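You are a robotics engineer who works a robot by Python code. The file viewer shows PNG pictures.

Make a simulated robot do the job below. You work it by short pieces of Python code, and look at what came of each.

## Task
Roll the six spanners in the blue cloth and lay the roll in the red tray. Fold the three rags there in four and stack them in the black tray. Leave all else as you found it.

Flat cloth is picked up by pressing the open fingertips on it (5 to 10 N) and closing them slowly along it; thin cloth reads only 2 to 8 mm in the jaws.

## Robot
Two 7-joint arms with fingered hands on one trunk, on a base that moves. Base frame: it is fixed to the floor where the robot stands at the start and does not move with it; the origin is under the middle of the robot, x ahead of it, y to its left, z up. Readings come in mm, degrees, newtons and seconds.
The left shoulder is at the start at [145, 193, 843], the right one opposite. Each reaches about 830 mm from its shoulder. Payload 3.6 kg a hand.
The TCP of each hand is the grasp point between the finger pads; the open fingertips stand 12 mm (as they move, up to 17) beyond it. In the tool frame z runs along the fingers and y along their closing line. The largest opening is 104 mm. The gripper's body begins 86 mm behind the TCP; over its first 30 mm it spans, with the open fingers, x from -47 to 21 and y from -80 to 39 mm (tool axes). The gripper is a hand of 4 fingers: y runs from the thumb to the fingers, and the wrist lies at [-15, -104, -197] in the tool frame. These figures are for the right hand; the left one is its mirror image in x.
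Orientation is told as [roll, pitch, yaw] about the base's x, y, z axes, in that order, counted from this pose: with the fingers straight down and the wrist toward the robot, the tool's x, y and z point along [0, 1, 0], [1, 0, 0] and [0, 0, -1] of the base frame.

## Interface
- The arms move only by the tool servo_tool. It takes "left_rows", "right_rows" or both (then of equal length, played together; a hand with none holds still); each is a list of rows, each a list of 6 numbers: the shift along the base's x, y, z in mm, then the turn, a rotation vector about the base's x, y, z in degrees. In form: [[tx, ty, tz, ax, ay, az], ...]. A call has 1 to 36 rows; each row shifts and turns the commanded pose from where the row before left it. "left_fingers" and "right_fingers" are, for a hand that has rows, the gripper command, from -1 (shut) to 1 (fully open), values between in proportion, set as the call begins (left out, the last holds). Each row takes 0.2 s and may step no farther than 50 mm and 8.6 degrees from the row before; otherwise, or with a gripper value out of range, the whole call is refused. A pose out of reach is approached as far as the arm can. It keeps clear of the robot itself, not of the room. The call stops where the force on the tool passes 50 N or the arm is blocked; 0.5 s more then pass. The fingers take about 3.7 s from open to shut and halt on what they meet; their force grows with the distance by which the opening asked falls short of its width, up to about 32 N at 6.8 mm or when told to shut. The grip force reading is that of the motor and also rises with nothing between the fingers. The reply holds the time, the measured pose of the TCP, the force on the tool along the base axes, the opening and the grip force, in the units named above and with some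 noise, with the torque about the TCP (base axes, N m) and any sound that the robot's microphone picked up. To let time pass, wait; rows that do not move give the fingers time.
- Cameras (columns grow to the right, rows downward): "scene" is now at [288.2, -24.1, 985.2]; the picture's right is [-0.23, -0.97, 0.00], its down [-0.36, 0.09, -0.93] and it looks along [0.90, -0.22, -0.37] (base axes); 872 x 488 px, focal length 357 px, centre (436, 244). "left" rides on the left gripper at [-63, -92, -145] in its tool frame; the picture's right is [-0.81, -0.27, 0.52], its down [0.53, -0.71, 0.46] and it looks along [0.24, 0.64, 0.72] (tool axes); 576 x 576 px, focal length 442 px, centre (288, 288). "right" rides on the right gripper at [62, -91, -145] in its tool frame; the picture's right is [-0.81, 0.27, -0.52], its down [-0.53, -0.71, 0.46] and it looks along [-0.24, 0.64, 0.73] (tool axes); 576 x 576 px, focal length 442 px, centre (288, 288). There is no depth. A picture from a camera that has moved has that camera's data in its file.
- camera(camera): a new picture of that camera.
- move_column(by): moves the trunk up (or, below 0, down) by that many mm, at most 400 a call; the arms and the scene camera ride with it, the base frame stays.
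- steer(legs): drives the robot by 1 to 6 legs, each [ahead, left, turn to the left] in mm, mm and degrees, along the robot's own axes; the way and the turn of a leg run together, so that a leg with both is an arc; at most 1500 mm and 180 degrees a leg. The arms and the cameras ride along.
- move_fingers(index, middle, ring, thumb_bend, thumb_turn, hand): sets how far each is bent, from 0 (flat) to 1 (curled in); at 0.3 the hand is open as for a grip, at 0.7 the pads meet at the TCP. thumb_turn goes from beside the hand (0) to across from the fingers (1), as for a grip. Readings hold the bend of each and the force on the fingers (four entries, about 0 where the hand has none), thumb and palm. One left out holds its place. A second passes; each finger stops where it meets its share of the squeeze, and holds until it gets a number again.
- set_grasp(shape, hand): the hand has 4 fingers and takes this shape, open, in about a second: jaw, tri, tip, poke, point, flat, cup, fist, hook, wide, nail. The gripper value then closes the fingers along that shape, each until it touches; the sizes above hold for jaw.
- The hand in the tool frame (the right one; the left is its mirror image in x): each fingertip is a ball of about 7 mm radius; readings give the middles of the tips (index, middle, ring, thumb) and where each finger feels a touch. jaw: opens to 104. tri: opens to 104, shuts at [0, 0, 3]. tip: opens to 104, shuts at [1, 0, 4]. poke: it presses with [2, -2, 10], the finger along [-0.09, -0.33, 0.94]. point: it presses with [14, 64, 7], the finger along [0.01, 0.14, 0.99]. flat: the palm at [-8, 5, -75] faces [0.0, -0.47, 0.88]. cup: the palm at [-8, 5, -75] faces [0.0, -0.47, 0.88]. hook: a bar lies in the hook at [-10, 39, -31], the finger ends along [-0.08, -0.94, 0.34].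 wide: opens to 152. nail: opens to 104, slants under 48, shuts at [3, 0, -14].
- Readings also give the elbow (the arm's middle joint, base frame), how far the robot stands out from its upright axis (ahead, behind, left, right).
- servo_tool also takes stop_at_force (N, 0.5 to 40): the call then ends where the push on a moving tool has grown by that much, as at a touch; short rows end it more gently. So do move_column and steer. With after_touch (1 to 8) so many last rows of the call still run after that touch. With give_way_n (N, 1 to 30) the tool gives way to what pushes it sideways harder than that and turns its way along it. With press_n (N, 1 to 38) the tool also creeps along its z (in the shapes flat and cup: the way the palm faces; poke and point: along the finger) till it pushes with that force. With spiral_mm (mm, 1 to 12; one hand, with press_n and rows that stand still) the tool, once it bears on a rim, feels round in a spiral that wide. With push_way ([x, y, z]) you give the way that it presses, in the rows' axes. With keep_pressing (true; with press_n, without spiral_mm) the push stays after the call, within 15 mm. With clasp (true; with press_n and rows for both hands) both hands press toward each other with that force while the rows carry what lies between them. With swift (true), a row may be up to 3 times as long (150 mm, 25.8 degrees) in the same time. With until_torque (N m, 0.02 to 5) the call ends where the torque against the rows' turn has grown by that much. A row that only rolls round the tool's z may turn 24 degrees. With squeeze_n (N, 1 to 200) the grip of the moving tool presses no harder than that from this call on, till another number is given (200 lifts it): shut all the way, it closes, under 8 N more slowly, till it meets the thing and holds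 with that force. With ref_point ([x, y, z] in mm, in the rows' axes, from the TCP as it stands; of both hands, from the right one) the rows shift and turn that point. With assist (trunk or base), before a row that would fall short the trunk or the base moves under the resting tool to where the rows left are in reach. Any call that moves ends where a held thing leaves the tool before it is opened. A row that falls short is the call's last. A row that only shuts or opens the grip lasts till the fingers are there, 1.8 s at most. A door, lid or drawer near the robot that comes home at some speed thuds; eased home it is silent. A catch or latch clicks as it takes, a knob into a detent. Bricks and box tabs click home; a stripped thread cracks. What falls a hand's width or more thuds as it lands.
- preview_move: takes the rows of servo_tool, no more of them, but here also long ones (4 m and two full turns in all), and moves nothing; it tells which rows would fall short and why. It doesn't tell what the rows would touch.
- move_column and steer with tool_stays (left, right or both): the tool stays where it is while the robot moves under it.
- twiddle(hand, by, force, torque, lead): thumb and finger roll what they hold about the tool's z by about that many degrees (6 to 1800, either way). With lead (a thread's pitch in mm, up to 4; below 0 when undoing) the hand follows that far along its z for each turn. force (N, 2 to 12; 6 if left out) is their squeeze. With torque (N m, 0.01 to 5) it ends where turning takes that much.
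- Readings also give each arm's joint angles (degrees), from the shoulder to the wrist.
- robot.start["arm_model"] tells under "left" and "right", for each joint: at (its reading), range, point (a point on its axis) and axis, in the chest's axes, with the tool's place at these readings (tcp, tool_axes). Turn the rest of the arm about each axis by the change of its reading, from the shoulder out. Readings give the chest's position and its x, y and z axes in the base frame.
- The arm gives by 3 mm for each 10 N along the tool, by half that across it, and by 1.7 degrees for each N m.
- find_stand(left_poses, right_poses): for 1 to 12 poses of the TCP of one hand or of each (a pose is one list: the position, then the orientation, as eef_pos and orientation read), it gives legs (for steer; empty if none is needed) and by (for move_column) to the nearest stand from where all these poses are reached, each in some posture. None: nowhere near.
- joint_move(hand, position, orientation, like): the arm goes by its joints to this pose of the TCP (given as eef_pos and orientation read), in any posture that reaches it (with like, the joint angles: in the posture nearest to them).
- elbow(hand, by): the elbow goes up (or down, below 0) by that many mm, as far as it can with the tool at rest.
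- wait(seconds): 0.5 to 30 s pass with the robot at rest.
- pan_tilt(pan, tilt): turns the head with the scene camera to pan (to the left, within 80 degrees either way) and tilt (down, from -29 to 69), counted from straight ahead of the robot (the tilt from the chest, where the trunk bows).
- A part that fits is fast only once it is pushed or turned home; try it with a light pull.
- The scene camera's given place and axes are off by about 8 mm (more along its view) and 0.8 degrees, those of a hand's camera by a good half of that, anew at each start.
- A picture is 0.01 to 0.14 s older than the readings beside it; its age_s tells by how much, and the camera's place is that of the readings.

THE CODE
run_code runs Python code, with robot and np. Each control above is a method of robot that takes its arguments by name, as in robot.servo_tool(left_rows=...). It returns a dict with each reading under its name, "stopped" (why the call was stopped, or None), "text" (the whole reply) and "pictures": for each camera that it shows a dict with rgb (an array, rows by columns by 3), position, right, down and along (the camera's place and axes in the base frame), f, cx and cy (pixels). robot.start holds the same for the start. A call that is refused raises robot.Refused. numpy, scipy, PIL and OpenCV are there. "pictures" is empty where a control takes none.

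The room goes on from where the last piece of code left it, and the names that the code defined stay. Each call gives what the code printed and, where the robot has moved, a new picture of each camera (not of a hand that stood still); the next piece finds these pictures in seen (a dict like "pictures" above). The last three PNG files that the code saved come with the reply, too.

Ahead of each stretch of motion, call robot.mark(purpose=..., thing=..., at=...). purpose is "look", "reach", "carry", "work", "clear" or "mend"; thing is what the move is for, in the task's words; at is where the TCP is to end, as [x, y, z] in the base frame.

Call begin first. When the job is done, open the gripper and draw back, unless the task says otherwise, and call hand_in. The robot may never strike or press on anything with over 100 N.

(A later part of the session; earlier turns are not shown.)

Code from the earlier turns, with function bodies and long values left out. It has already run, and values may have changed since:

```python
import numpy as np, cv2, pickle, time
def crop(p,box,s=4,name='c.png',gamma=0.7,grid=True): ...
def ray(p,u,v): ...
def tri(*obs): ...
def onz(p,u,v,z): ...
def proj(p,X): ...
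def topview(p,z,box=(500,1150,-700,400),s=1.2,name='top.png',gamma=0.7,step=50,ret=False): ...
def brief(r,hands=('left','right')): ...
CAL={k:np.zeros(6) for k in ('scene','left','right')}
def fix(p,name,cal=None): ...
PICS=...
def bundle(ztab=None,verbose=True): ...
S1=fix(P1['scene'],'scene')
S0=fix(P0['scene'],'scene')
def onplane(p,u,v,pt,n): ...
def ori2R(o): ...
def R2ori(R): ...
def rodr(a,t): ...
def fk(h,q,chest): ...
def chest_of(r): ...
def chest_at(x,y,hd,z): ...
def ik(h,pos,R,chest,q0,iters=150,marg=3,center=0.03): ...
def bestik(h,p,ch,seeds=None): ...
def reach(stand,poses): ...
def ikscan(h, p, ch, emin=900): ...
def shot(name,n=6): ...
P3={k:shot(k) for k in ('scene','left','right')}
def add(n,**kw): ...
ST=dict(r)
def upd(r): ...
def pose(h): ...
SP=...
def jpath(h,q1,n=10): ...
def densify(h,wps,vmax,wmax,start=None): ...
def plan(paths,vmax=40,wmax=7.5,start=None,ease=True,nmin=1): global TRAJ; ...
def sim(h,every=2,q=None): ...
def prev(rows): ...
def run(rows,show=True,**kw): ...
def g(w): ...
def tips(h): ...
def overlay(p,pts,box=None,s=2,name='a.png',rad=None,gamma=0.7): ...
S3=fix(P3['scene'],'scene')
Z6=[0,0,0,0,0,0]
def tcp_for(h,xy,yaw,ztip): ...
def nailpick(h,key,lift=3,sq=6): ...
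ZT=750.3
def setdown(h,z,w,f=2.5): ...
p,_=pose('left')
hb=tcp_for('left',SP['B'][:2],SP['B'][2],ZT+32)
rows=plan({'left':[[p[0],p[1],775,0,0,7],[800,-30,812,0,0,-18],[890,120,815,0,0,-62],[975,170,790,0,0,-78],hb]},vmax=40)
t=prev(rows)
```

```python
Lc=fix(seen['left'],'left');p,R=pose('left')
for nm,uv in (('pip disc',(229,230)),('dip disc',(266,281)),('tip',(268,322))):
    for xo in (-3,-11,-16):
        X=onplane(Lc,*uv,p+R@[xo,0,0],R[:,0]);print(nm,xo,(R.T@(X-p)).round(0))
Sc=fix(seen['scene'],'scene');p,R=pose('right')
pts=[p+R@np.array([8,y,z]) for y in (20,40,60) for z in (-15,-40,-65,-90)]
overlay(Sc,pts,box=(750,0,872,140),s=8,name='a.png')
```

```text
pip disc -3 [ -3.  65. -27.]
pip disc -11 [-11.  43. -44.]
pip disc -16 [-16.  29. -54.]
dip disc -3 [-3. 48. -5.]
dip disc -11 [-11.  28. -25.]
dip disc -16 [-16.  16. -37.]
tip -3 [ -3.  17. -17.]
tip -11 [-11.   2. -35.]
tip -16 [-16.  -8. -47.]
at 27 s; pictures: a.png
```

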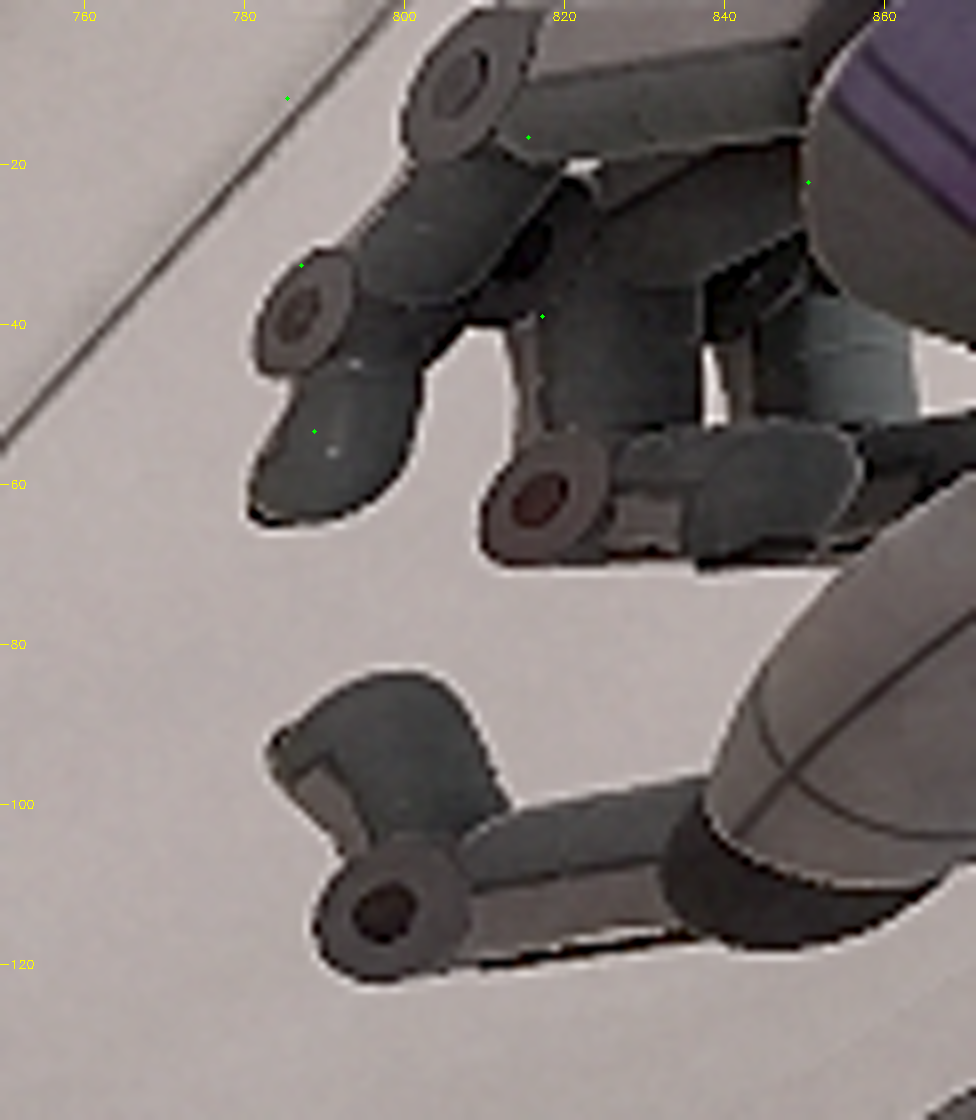

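```python
SP['B']=(1024.5,160.0,-80.5,12)
p,_=pose('left')
hb=tcp_for('left',SP['B'][:2],SP['B'][2],ZT+30)
rows=plan({'left':[[p[0],p[1],775,0,0,7],[800,-30,812,0,0,-18],[890,125,815,0,0,-62],[975,175,792,0,0,-78],[hb[0],hb[1]+4,hb[2],0,0,hb[5]]]},vmax=40)
r=run(rows,left_fingers=g(20))
Lc=fix(shot('left',3),'left');topview(Lc,755,box=(930,1120,90,220),s=5,name='a.png',step=10);print(r['left_fingertips'])
Sc=fix(shot('scene',3),'scene');topview(Sc,755,box=(570,920,-280,50),s=3,name='b.png',step=20);
```

```text
stopped: None clock 30.6
  left pos [1026.5, 164.7, 773.0] ori [0.0, 0.1, -80.5] F [-0.5, 0.1, 0.6] w 20.2 gf 0.2 ff [0.0, 0.0, 0.0, 0.0, 0.0, 0.0] q [96.6, 33.6, -76.0, 37.7, 115.8, -69.0, -86.3]
  >> ["left joints allow a turn about the tool's z of: [0.0, -40.0]"]
[[-2.4, 16.9, -13.7], [8.1, -4.3, -47.0], [25.8, -6.8, -55.0], [-2.5, -17.7, -14.1]]
at 31 s; pictures: scene, left, a.png, b.png
```

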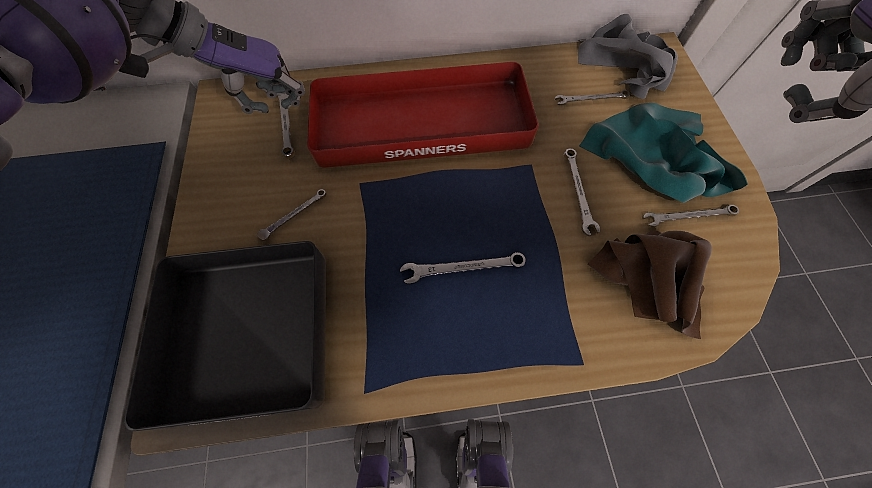

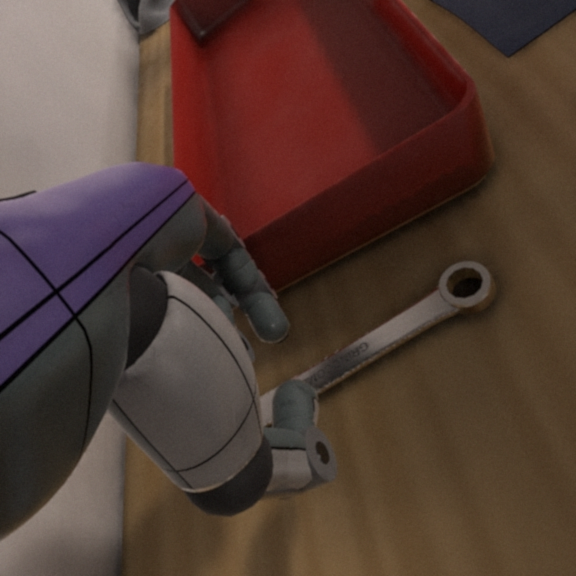

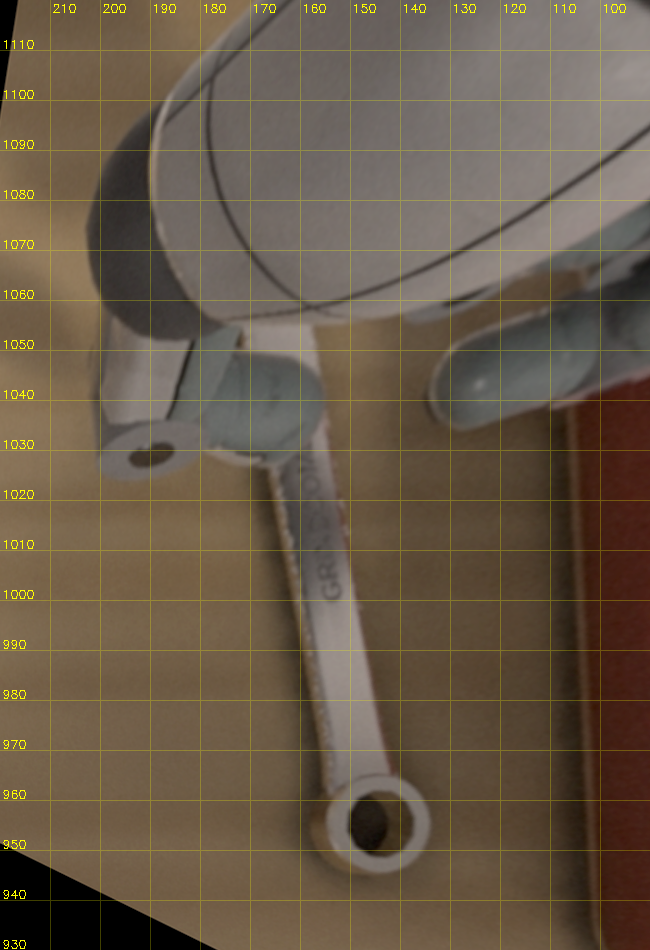

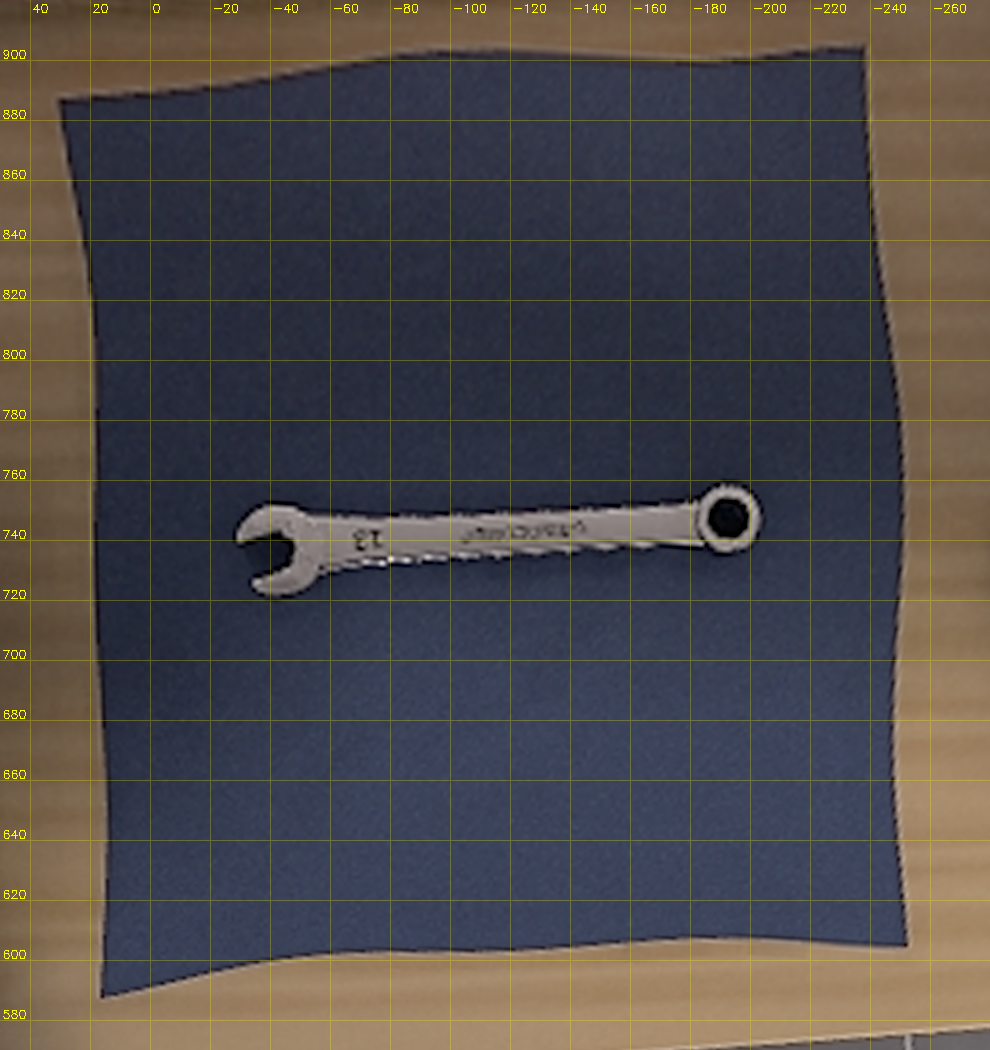

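```python
def nailpick(h,key,lift=3,sq=6):
    x,y,yaw,w=SP[key]
    tgt=tcp_for(h,(x,y),yaw,ZT+2.5)
    mid=list(tgt);mid[2]+=12
    wp=[mid,tgt] if pose(h)[0][2]>mid[2]+5 else [tgt]
    r=run(plan({h:wp},vmax=10),stop_at_force=5)
    if r['stopped']: return r
    r=run({h+'_rows':[Z6]*3},press_n=3);print(r[h+'_fingertips'][0],r[h+'_fingertips'][3])
    r=run({h+'_rows':[Z6]*4},press_n=3,squeeze_n=sq,**{h+'_fingers':-1});print(r[h+'_fingertips'][0],r[h+'_fingertips'][3])
    r=run({h+'_rows':[[0,0,8,0,0,0]]*lift});print(r[h+'_fingertips'][0],r[h+'_fingertips'][3])
    return r
SP['B']=(1024.5,159.6,-80.5,12)
r=nailpick('left','B')
Lc=fix(shot('left',3),'left');topview(Lc,779,box=(930,1120,90,220),s=5,name='a.png',step=10);
```

```text
stopped: stopped in row 3 (left hand): the force on the tool changed by as much as was asked; the commanded pose now lies on the row's line, as far along as the tool got clock 32.0
  left pos [1027.2, 159.1, 761.1] ori [0.1, 0.0, -80.4] F [-0.3, 0.2, 0.2] w 20.2 gf 0.0 ff [0.1, 0.0, 0.0, 0.0, 0.0, 0.0] q [95.4, 31.9, -75.1, 35.4, 115.2, -68.4, -87.5]
  >> ["left joints allow a turn about the tool's z of: [0.0, -40.0]", "stopped in row 3 (left hand): the force on the tool changed by as much as was asked; the commanded pose now lies on the row's line, as far along as the tool got"]
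at 32 s; pictures: scene, left, a.png
```

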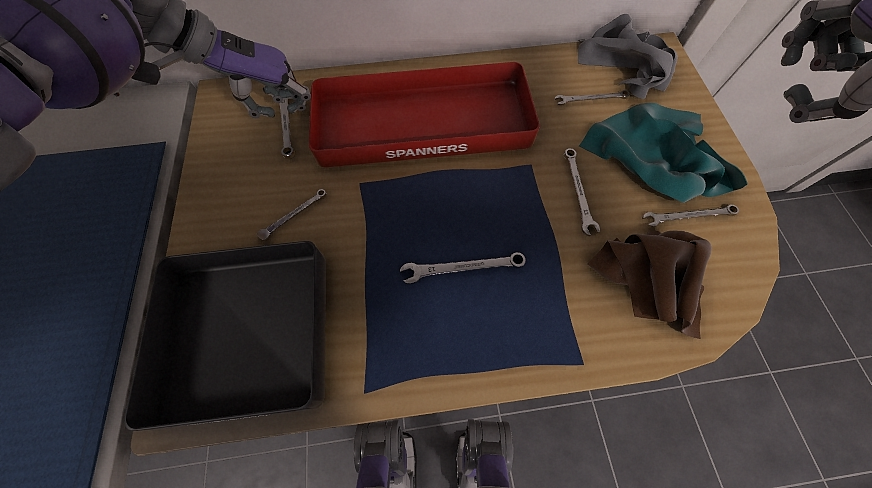

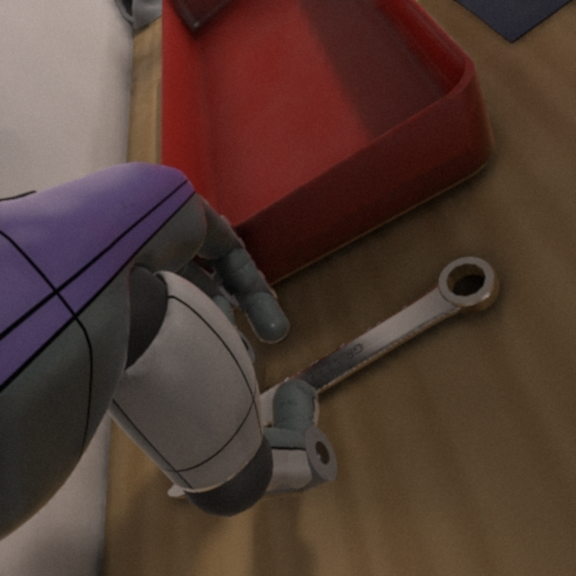

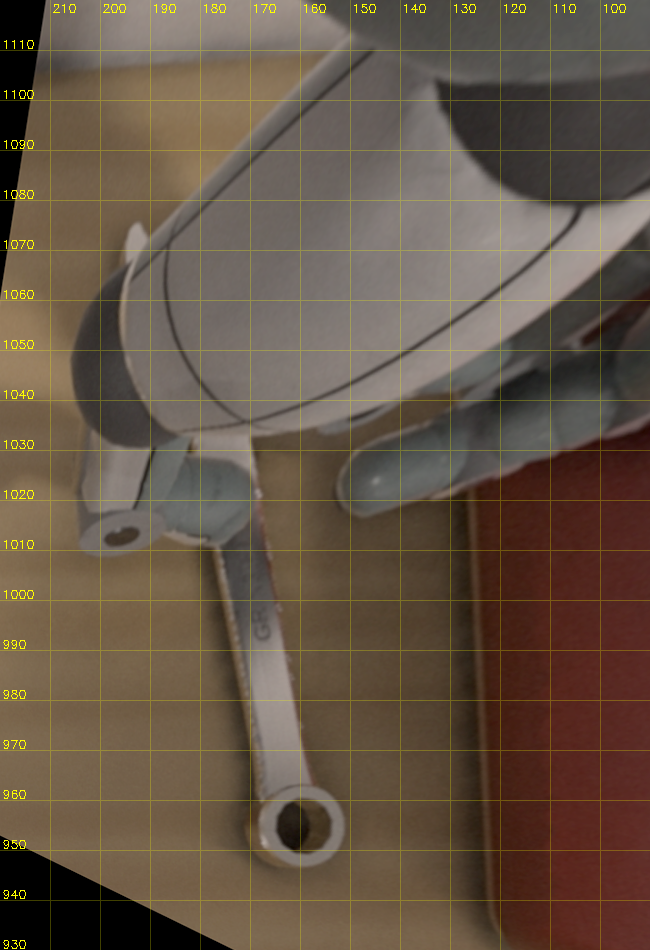

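```python
SP['B']=(1024.5,160.3,-80.5,12)
r=nailpick('left','B')
Lc=fix(shot('left',3),'left');topview(Lc,779,box=(930,1120,90,220),s=5,name='a.png',step=10);
```

```text
stopped: None clock 33.0
  left pos [1027.2, 160.8, 745.4] ori [0.1, 0.0, -80.3] F [-0.3, 0.4, 0.0] w 20.2 gf 0.1 ff [0.0, 0.0, 0.0, 0.1, 0.1, 0.1] q [94.4, 29.3, -74.2, 29.8, 115.4, -68.8, -91.2]
  >> ["left joints allow a turn about the tool's z of: [0.0, -40.0]"]
stopped: None clock 33.9
  left pos [1027.2, 160.3, 743.2] ori [0.2, 0.0, -80.4] F [-0.8, 0.7, 3.2] w 20.6 gf 0.0 ff [1.2, 0.0, 0.1, 0.1, 1.7, 0.0] q [94.3, 28.6, -74.0, 28.6, 115.4, -68.9, -91.9]
  >> ['left_mean force: [-0.52, 0.46, 0.86]', 'left_touch: [[-6.2, 13.3, -6.6], -, -, [-2.5, -17.3, -6.9]]', 'right_mean force: [0.31, -0.17, -0.3]', "left joints allow a turn about the tool's z of: [0.0, -40.0]"]
[-2.4, 16.9, -13.7] [-3.0, -17.9, -15.3]
stopped: None clock 35.5
  left pos [1026.9, 159.8, 743.6] ori [0.2, -0.1, -80.4] F [0.0, -0.9, 4.4] w 8.0 gf 4.9 ff [6.9, 0.0, 0.0, 0.1, 3.9, 0.1] q [94.2, 28.8, -74.0, 29.2, 115.4, -68.8, -91.6]
  >> ['left_mean force: [0.04, -0.81, 3.22]', 'left_touch: [[-4.2, 6.5, -9.5], -, -, [-3.0, -7.0, -10.9]]', 'right_mean force: [0.31, -0.23, -0.3]', "left joints allow a turn about the tool's z of: [0.0, -40.0]"]
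[-3.3, 10.4, -14.1] [-3.3, -13.2, -15.8]
stopped: None clock 36.6
  left pos [1026.1, 160.9, 766.2] ori [0.1, 0.1, -80.4] F [-0.1, 0.4, -0.3] w 5.7 gf 5.9 ff [5.9, 0.1, 0.0, 0.0, 5.6, 0.0] q [95.3, 33.0, -74.0, 37.6, 113.9, -68.7, -86.1]
  >> ['left_touch: [[-2.0, 2.6, -10.9], -, -, [-1.7, -8.4, -8.3]]', "left joints allow a turn about the tool's z of: [0.0, -40.0]"]
[-4.0, 7.2, -14.2] [-1.8, -13.4, -13.9]
at 37 s; pictures: scene, left, a.png
```

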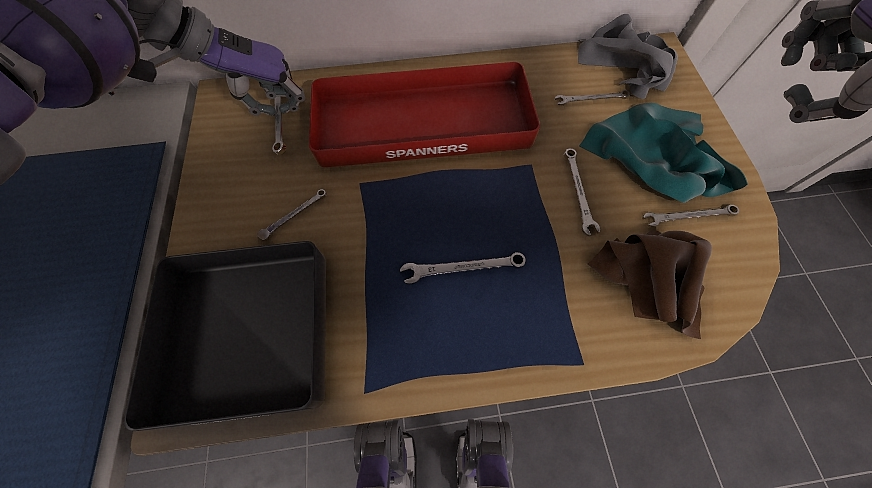

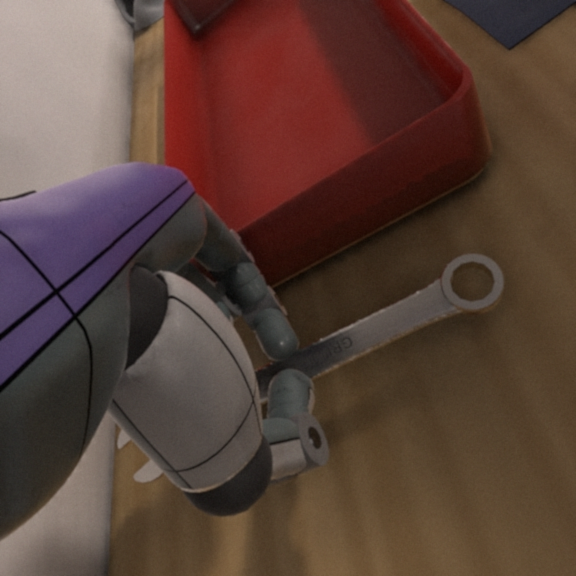

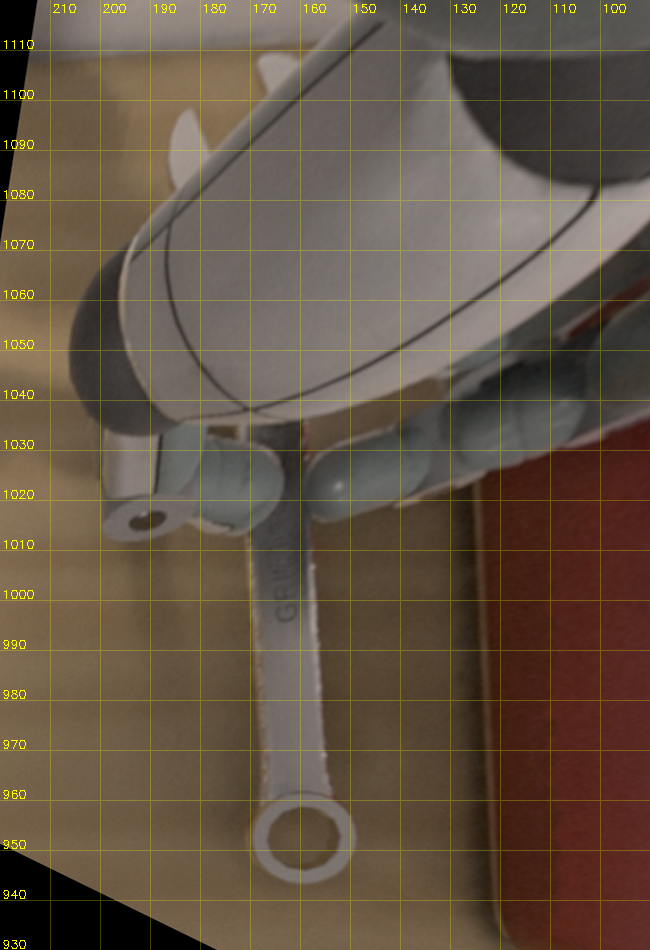

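```python
robot.mark(purpose='carry',thing='the second spanner',at=[716,-114,749])
rows=plan({'left':[[970,180,795,0,0,-78],[880,125,822,0,0,-58],[785,-30,815,0,4,-18],[722,-107,782,0,7,5],[716,-114,764,0,7,8.5]]},vmax=34,wmax=6.5)
t=prev(rows);sim('left',4)
if 'every row' in t:
    r=run(rows)
    if not r['stopped'] and r['left_grasp_force']>3:
        r=setdown('left',749,16)
```

```text
preview: 16 rows: every row is in reach
left fingertips at the last pose, as now bent (base frame): [[726.0, -117.0, 777.0], [719.0, -106.0, 821.0], [715.0, -89.0, 827.0], [705.0, -118.0, 779.0]]
4 tcp [920. 159. 814.] e0 [ 87.  63. -72.  94. 101. -51. -45.] wr [ 893.  261. 1011.] el [ 642.  393. 1068.]
8 tcp [836.  63. 821.] e0 [ 82.  62. -74. 128.  48. -55.  32.] wr [ 773.  140. 1021.] el [ 634.  392. 1053.]
12 tcp [775. -43. 813.] e0 [ 77.  35. -78. 135.  23. -96.  75.] wr [ 693.   -6. 1018.] el [694. 279. 969.]
16 tcp [ 716. -114.  764.] e0 [  76.   13.  -93.  123.   18. -114.  108.] wr [ 635. -111.  973.] el [707. 167. 934.]
stopped: None clock 40.3
  left pos [716.2, -114.2, 763.8] ori [0.0, 7.0, 8.2] F [-0.2, 0.5, -0.3] w 4.6 gf 5.7 ff [5.7, 0.0, 0.0, 0.0, 6.0, 0.0] q [70.6, 13.2, -88.1, 122.6, 12.9, -114.9, 102.2]
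  >> ['left_touch: [[-3.6, 3.7, -12.1], -, -, [-0.5, -6.7, -7.4]]', "left joints allow a turn about the tool's z of: [100.0, 0.0]"]
stopped: stopped in row 3 (left hand): the force on the tool changed by as much as was asked; the commanded pose now lies on the row's line, as far along as the tool got clock 41.7
  left pos [715.9, -114.6, 751.0] ori [0.0, 7.0, 8.1] F [-0.6, 0.3, 1.3] w 4.8 gf 6.4 ff [7.9, 0.1, 0.0, 0.1, 5.9, 0.0] q [69.7, 13.6, -89.1, 121.0, 11.6, -112.7, 102.1]
  >> ['left_touch: [[-3.2, 3.4, -12.1], -, -, [-0.4, -7.2, -6.6]]', "left joints allow a turn about the tool's z of: [100.0, 0.0]", "stopped in row 3 (left hand): the force on the tool changed by as much as was asked; the commanded pose now lies on the row's line, as far along as the tool got"]
stopped: None clock 42.8
  left pos [715.9, -114.5, 751.4] ori [0.0, 7.0, 8.3] F [-0.5, 0.2, 0.4] w 16.2 gf 0.1 ff [0.5, 0.0, 0.0, 0.0, 0.0, 0.1] q [69.6, 13.5, -89.0, 121.0, 11.5, -113.0, 102.3]
  >> ['left_mean force: [-0.48, 0.23, 0.73]', 'left_touch: [[-4.3, 19.2, -6.8], -, -, -]', 'right_mean force: [0.25, -0.07, -0.45]', "left joints allow a turn about the tool's z of: [100.0, 0.0]"]
at 43 s; pictures: scene, left
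```

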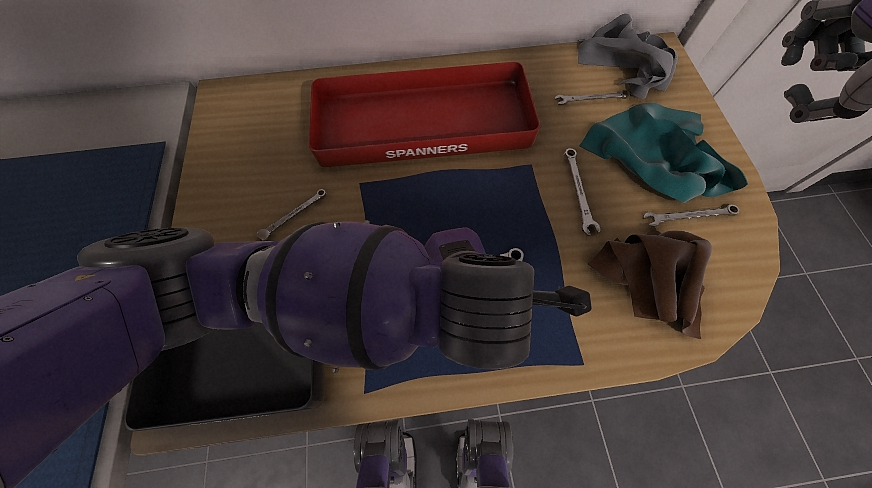

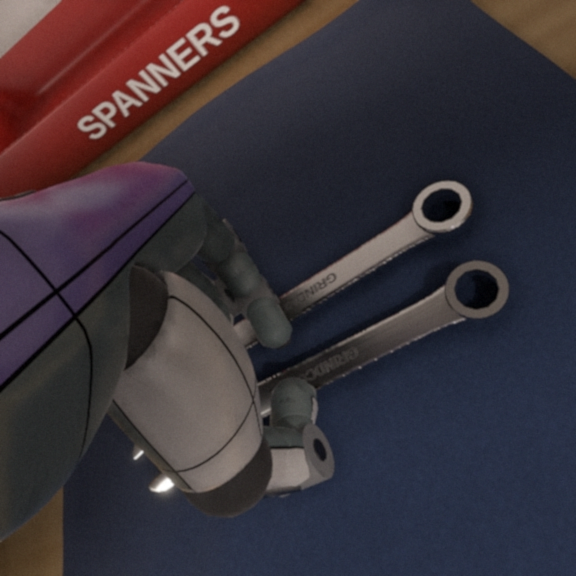

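```python
SP['C']=(842,126.7,40.3,7);SP['E']=(802.7,-459,3,9);SP['D']=(857,-304.5,90,10);SP['F']=(1039.4,-369,1.5,8)
robot.mark(purpose='reach',thing='the smallest spanner',at=[842,127,773])
p,_=pose('left');hc=tcp_for('left',SP['C'][:2],SP['C'][2],ZT+28)
rows=plan({'left':[[p[0],p[1],778,0,7,8],[790,-20,805,0,3,20],[835,90,795,0,0,36],hc]},vmax=40)
t=prev(rows);sim('left',3)
if 'every row' in t: r=run(rows,left_fingers=g(18))
robot.mark(purpose='reach',thing='the spanner between the rags',at=[803,-459,830])
try:
    r=upd(robot.joint_move(hand='right',position=[802.7,-460,830],orientation=[0,0,3],like=[73,85,-65,120,53,-35,40]));brief(r)
except robot.Refused as e: print('refused',e)
```

```text
preview: 10 rows: every row is in reach
left fingertips at the last pose, as now bent (base frame): [[856.0, 138.0, 785.0], [833.0, 135.0, 825.0], [821.0, 145.0, 833.0], [830.0, 117.0, 785.0]]
3 tcp [745. -81. 798.] e0 [  91.   17.  -98.  127.   32. -113.  122.] wr [ 658.  -87. 1003.] el [ 752.  186. 1000.]
6 tcp [810.  19. 804.] e0 [  96.   34.  -98.  129.   33. -106.  122.] wr [ 715.  -11. 1004.] el [ 739.  276. 1038.]
9 tcp [840. 115. 783.] e0 [  94.   48.  -97.  126.   29. -100.  123.] wr [749.  61. 980.] el [ 698.  338. 1046.]
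10 tcp [842. 130. 772.] e0 [ 92.  50. -97. 125.  28. -99. 123.] wr [752.  73. 969.] el [ 688.  346. 1043.]
stopped: None clock 45.4
  left pos [841.8, 129.6, 771.4] ori [-0.1, 0.1, 40.3] F [-0.4, 0.2, 0.3] w 17.6 gf 0.0 ff [0.0, 0.0, 0.1, 0.0, 0.0, 0.0] q [95.2, 49.7, -100.6, 124.5, 29.2, -97.3, 125.3]
  >> ["left joints allow a turn about the tool's z of: [90.0, -60.0]"]
stopped: None clock 50.0
  left pos [841.6, 129.7, 771.5] ori [-0.1, 0.0, 40.3] F [-0.3, 0.1, 0.1] w 17.6 gf 0.0 ff [0.1, 0.0, 0.0, 0.1, 0.1, 0.0] q [94.8, 49.6, -100.8, 124.2, 29.0, -97.0, 125.4]
  right pos [802.3, -459.4, 829.9] ori [0.2, 0.2, 3.0] F [-0.1, 0.0, -0.1] w 19.3 gf 0.0 ff [0.0, 0.0, 0.0, 0.0, 0.0, 0.1] q [73.2, 94.6, -71.5, 119.1, 54.4, -32.0, 38.9]
at 50 s; pictures: scene, right, left
```

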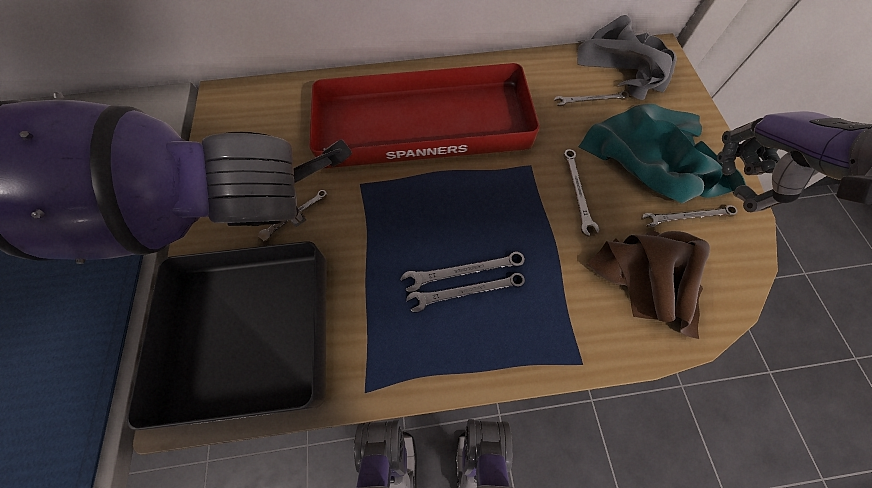

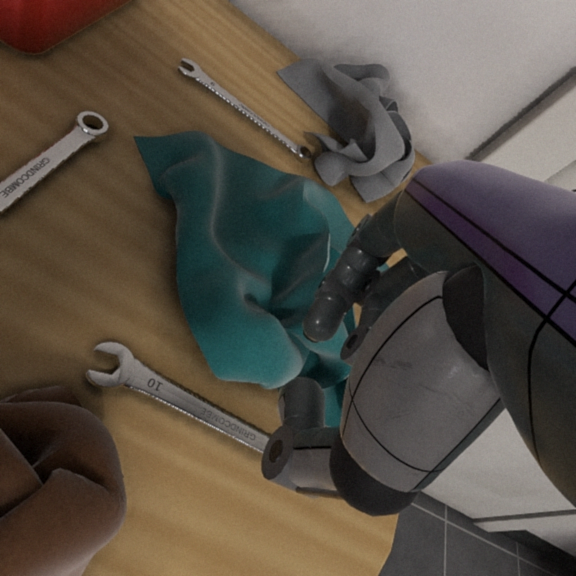

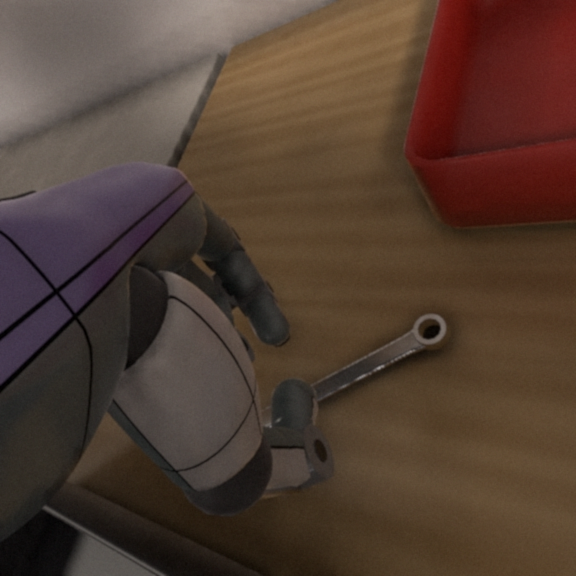

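```python
R5raw=shot('right');L5raw=shot('left',3);S5raw=shot('scene',3)
Rc=fix(R5raw,'right');T=tips('right')
overlay(Rc,[T[0],T[3],[921.1,-303.8,757.3],[938.6,-324.9,750.8],[1042.6,-425.8,755],[1126.5,-364.2,749.4],[802.7,-459,754],[801,-420,754]],box=(40,30,400,480),s=3,rad=[7,7,0,0,0,0,0,0],name='a.png')
topview(fix(L5raw,'left'),754,box=(790,900,60,190),s=5,name='b.png',step=10);
topview(fix(S5raw,'scene'),755,box=(670,790,-230,-10),s=5,name='c.png',step=10);
print(ST['chest position'],S5raw['position'],P3['scene']['position'])
```

```text
[453.8, -55.5, 1162.0] [ 560.5  -61.1 1236.9] [ 561.2  -61.3 1234.9]
at 50 s; pictures: a.png, b.png, c.png
```

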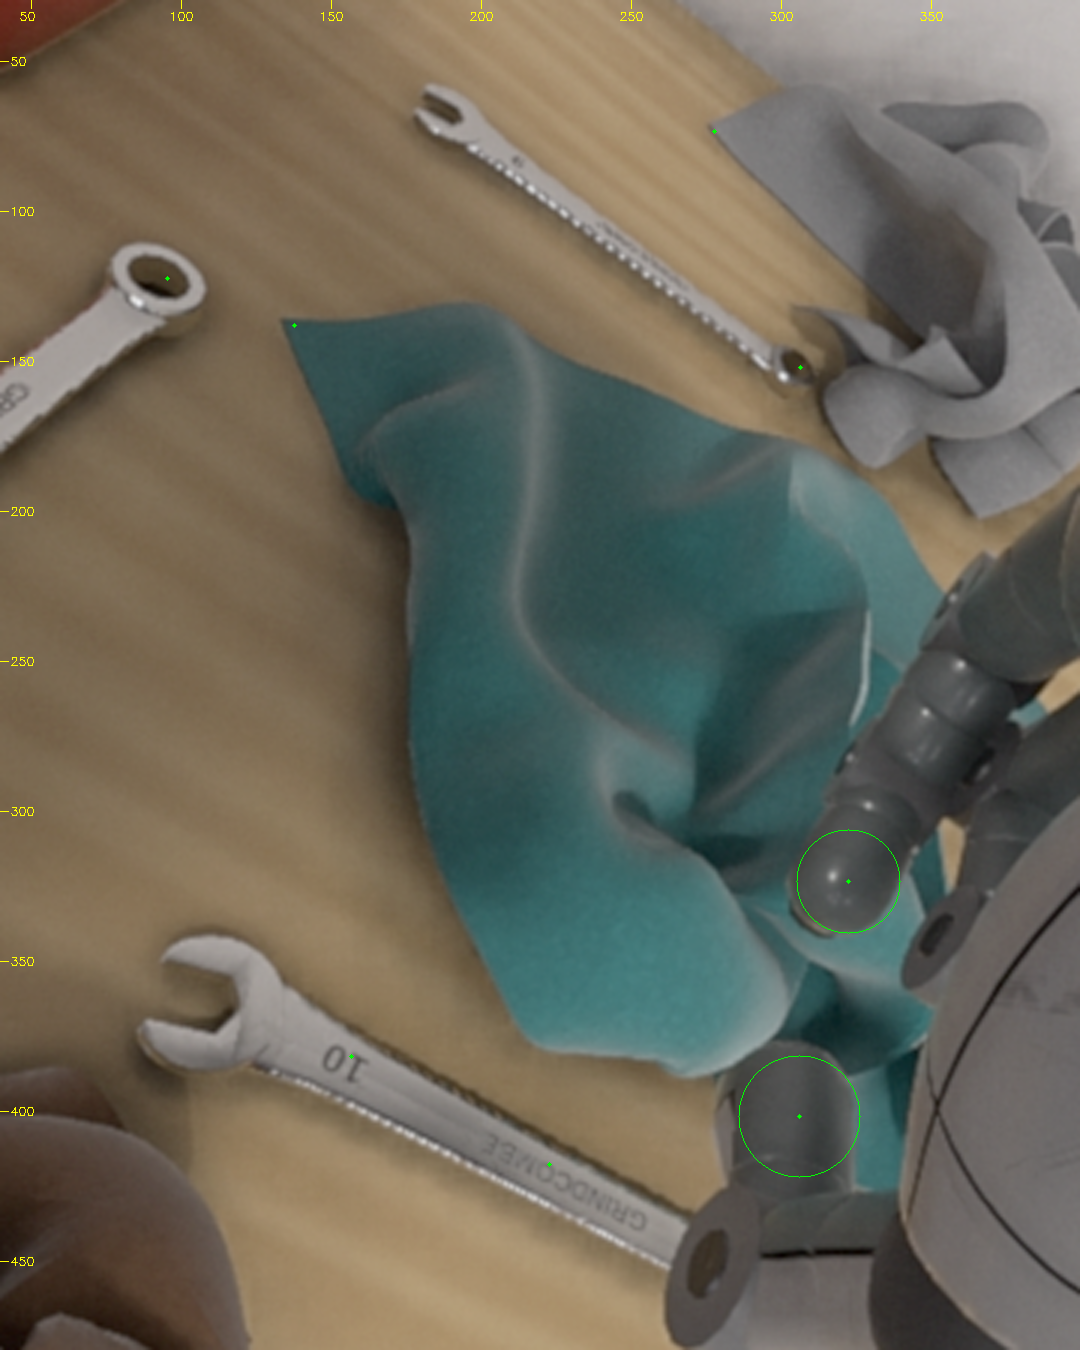

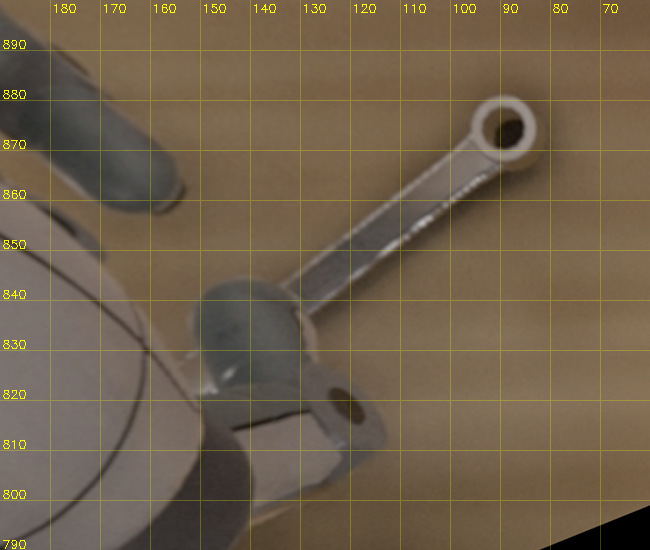

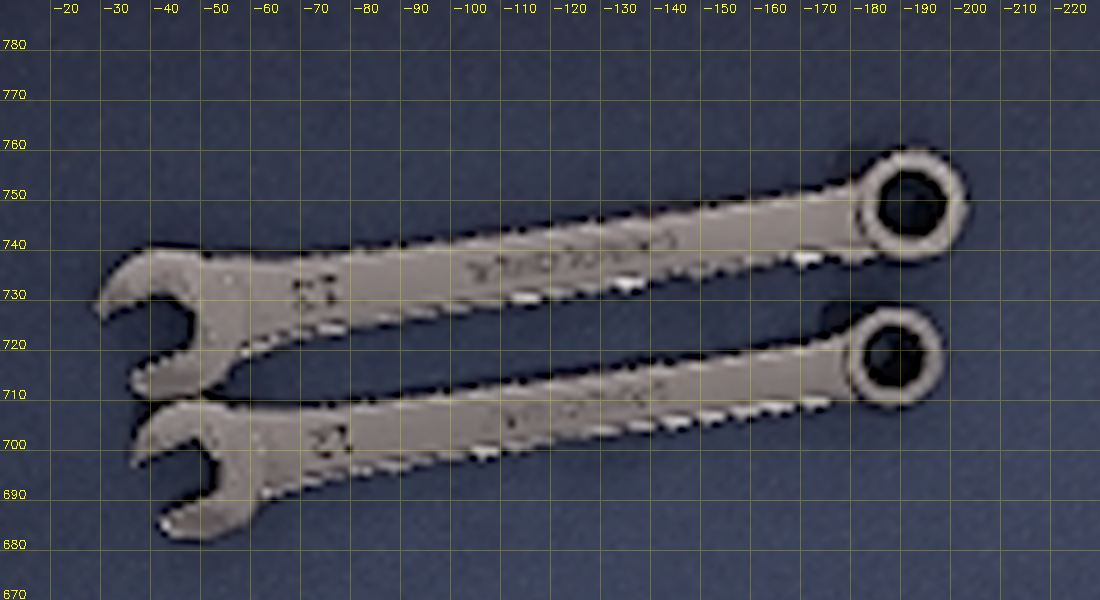

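```python
PICS.update(R5=(R5raw,'right'))
add('rD',R5=(92.2,121.8));add('teal',R5=(133.2,135.8));add('rF',R5=(304.5,150.5));add('grey',R5=(274.8,71.5))
zt=bundle(ztab=750.7,verbose=False);print(zt,{k:v.round(2) for k,v in CAL.items()})
topview(fix(R5raw,'right'),754.5,box=(740,900,-520,-270),s=4,name='b.png',step=10);
SP['C']=(842.3,127.2,40.3,7)
robot.mark(purpose='reach',thing='the smallest spanner',at=[842,130,743])
r=nailpick('left','C')
Lc=fix(shot('left',3),'left');topview(Lc,777,box=(790,900,60,190),s=5,name='a.png',step=10);
```

```text
750.5758780615183 {'scene': array([11.88, -4.  , 20.69, -0.06, -0.32,  0.52]), 'left': array([-3.54, -0.35,  5.61,  0.33, -0.11, -0.06]), 'right': array([-2.52, -0.05,  2.82, -0.18, -0.28,  0.36])}
stopped: None clock 51.4
  left pos [841.2, 129.2, 746.0] ori [-0.1, 0.1, 40.3] F [-0.5, 0.5, 0.0] w 17.6 gf 0.0 ff [0.0, 0.0, 0.0, 0.1, 0.0, 0.0] q [91.9, 48.3, -101.7, 120.8, 26.0, -94.7, 126.2]
  >> ["left joints allow a turn about the tool's z of: [90.0, -60.0]"]
stopped: None clock 52.3
  left pos [841.3, 129.0, 743.6] ori [-0.1, 0.0, 40.3] F [-0.6, 0.4, 1.8] w 17.8 gf 0.1 ff [1.1, 0.0, 0.0, 0.1, 0.6, 0.0] q [91.6, 48.1, -101.8, 120.5, 25.6, -94.5, 126.3]
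  >> ['left_mean force: [-0.22, 0.32, 0.19]', 'left_touch: [[-5.8, 12.1, -7.1], -, -, [-2.4, -15.4, -7.1]]', 'right_mean force: [-0.11, -0.08, -0.04]', "left joints allow a turn about the tool's z of: [90.0, -60.0]"]
[-2.3, 15.4, -13.3] [-1.5, -17.2, -13.5]
stopped: None clock 54.2
  left pos [841.3, 128.7, 743.5] ori [-0.2, 0.0, 40.3] F [-0.4, 0.6, 3.5] w 4.2 gf 6.1 ff [9.7, 0.0, 0.0, 0.0, 5.8, 0.1] q [91.5, 48.1, -101.8, 120.5, 25.6, -94.5, 126.3]
  >> ['left_mean force: [-0.47, 0.98, 2.94]', 'left_touch: [[-3.1, 4.1, -9.9], -, -, [-0.9, -6.6, -8.7]]', 'right_mean force: [-0.1, -0.08, -0.04]', "left joints allow a turn about the tool's z of: [90.0, -60.0]"]
[-4.2, 6.8, -13.7] [-2.0, -12.1, -16.2]
stopped: None clock 55.1
  left pos [840.4, 129.2, 766.2] ori [-0.1, 0.1, 40.3] F [0.0, 0.6, -0.2] w 2.9 gf 5.8 ff [5.7, 0.0, 0.0, 0.0, 4.8, 0.0] q [93.1, 49.4, -99.9, 123.7, 27.9, -97.0, 125.0]
  >> ['left_touch: [[-2.2, 1.0, -10.1], -, -, [-2.0, -6.3, -8.0]]', "left joints allow a turn about the tool's z of: [90.0, -60.0]"]
[-4.3, 5.4, -14.1] [-2.4, -12.5, -14.9]
at 55 s; pictures: scene, left, b.png, a.png
```

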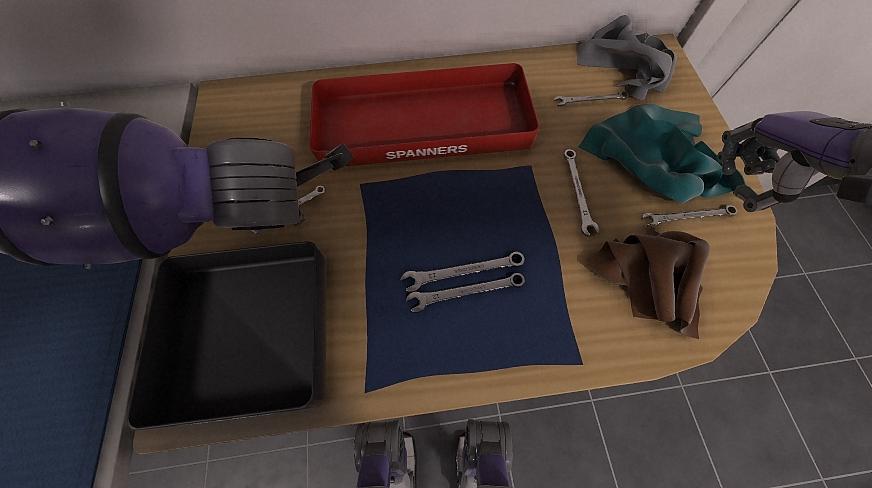

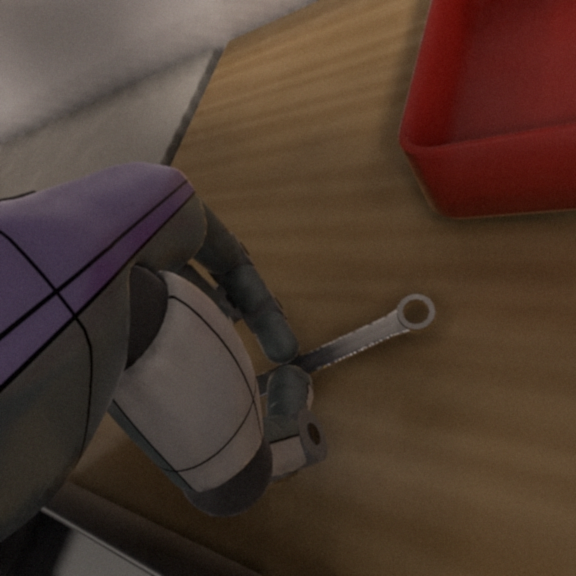

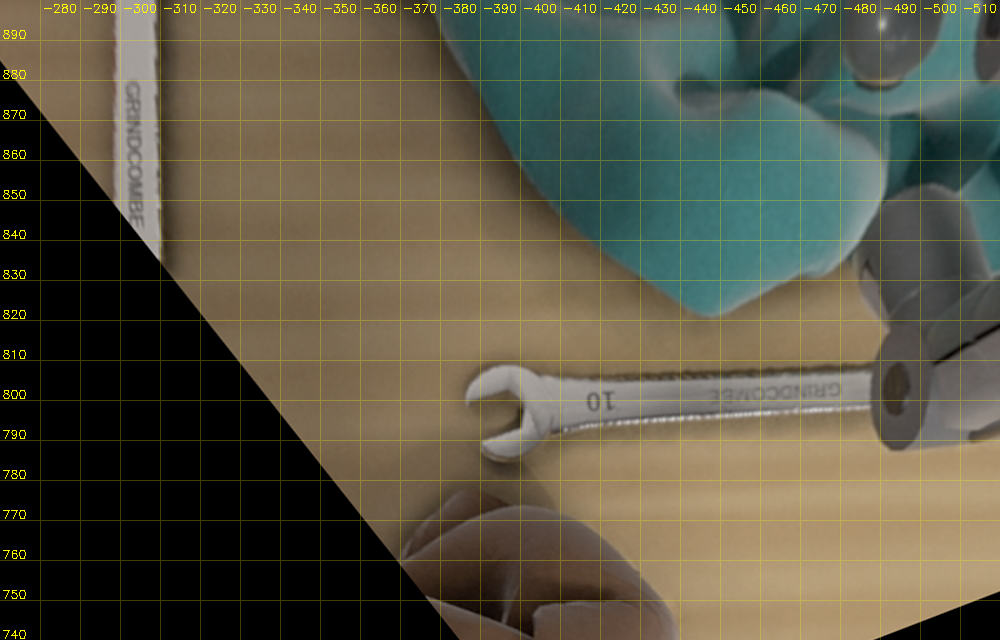

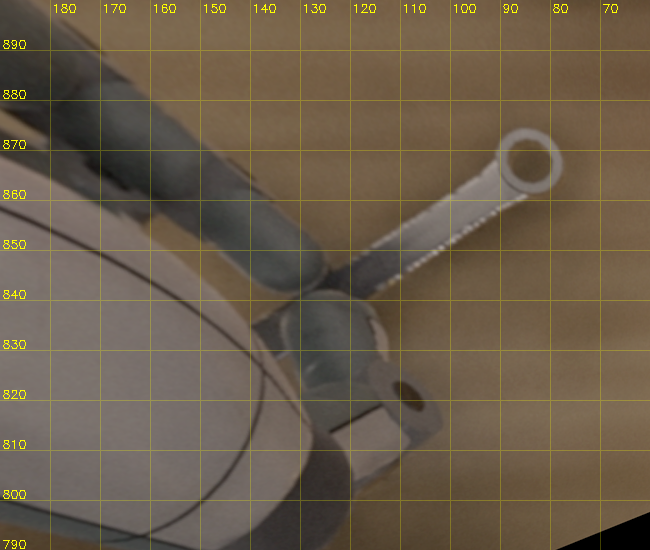

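```python
robot.mark(purpose='carry',thing='the smallest spanner',at=[726,-123,753])
rows=plan({'left':[[838,110,790,0,0,38],[790,0,800,0,4,26],[732,-112,782,0,7,15],[725.5,-123,766,0,7,14]]},vmax=36,wmax=6.5)
t=prev(rows);sim('left',4)
if 'every row' in t:
    r=run(rows)
    Lc=fix(shot('left',3),'left');topview(Lc,757,box=(670,790,-230,-60),s=5,name='a.png',step=10);
```

```text
preview: 9 rows: every row is in reach
left fingertips at the last pose, as now bent (base frame): [[735.0, -125.0, 779.0], [728.0, -114.0, 825.0], [724.0, -98.0, 831.0], [717.0, -128.0, 783.0]]
4 tcp [799.  19. 800.] e0 [  94.   34.  -97.  129.   33. -107.  124.] wr [ 710.  -12. 1003.] el [ 734.  275. 1031.]
8 tcp [ 731. -113.  781.] e0 [  93.   10. -103.  121.   36. -109.  128.] wr [ 651. -119.  990.] el [ 760.  148. 1009.]
9 tcp [ 726. -123.  766.] e0 [  92.    8. -105.  118.   34. -107.  129.] wr [ 645. -128.  975.] el [ 756.  138. 1002.]
stopped: None clock 57.3
  left pos [726.1, -124.0, 765.9] ori [-0.1, 6.7, 14.0] F [-0.3, 0.0, -0.1] w 2.9 gf 5.6 ff [5.6, 0.0, 0.1, 0.1, 4.7, 0.1] q [97.3, 6.3, -109.7, 118.3, 38.4, -103.6, 133.7]
  >> ['left_touch: [[-1.9, 0.3, -10.3], -, -, [-1.6, -7.5, -8.2]]', "left joints allow a turn about the tool's z of: [230.0, -50.0]"]
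at 57 s; pictures: scene, left, a.png
```

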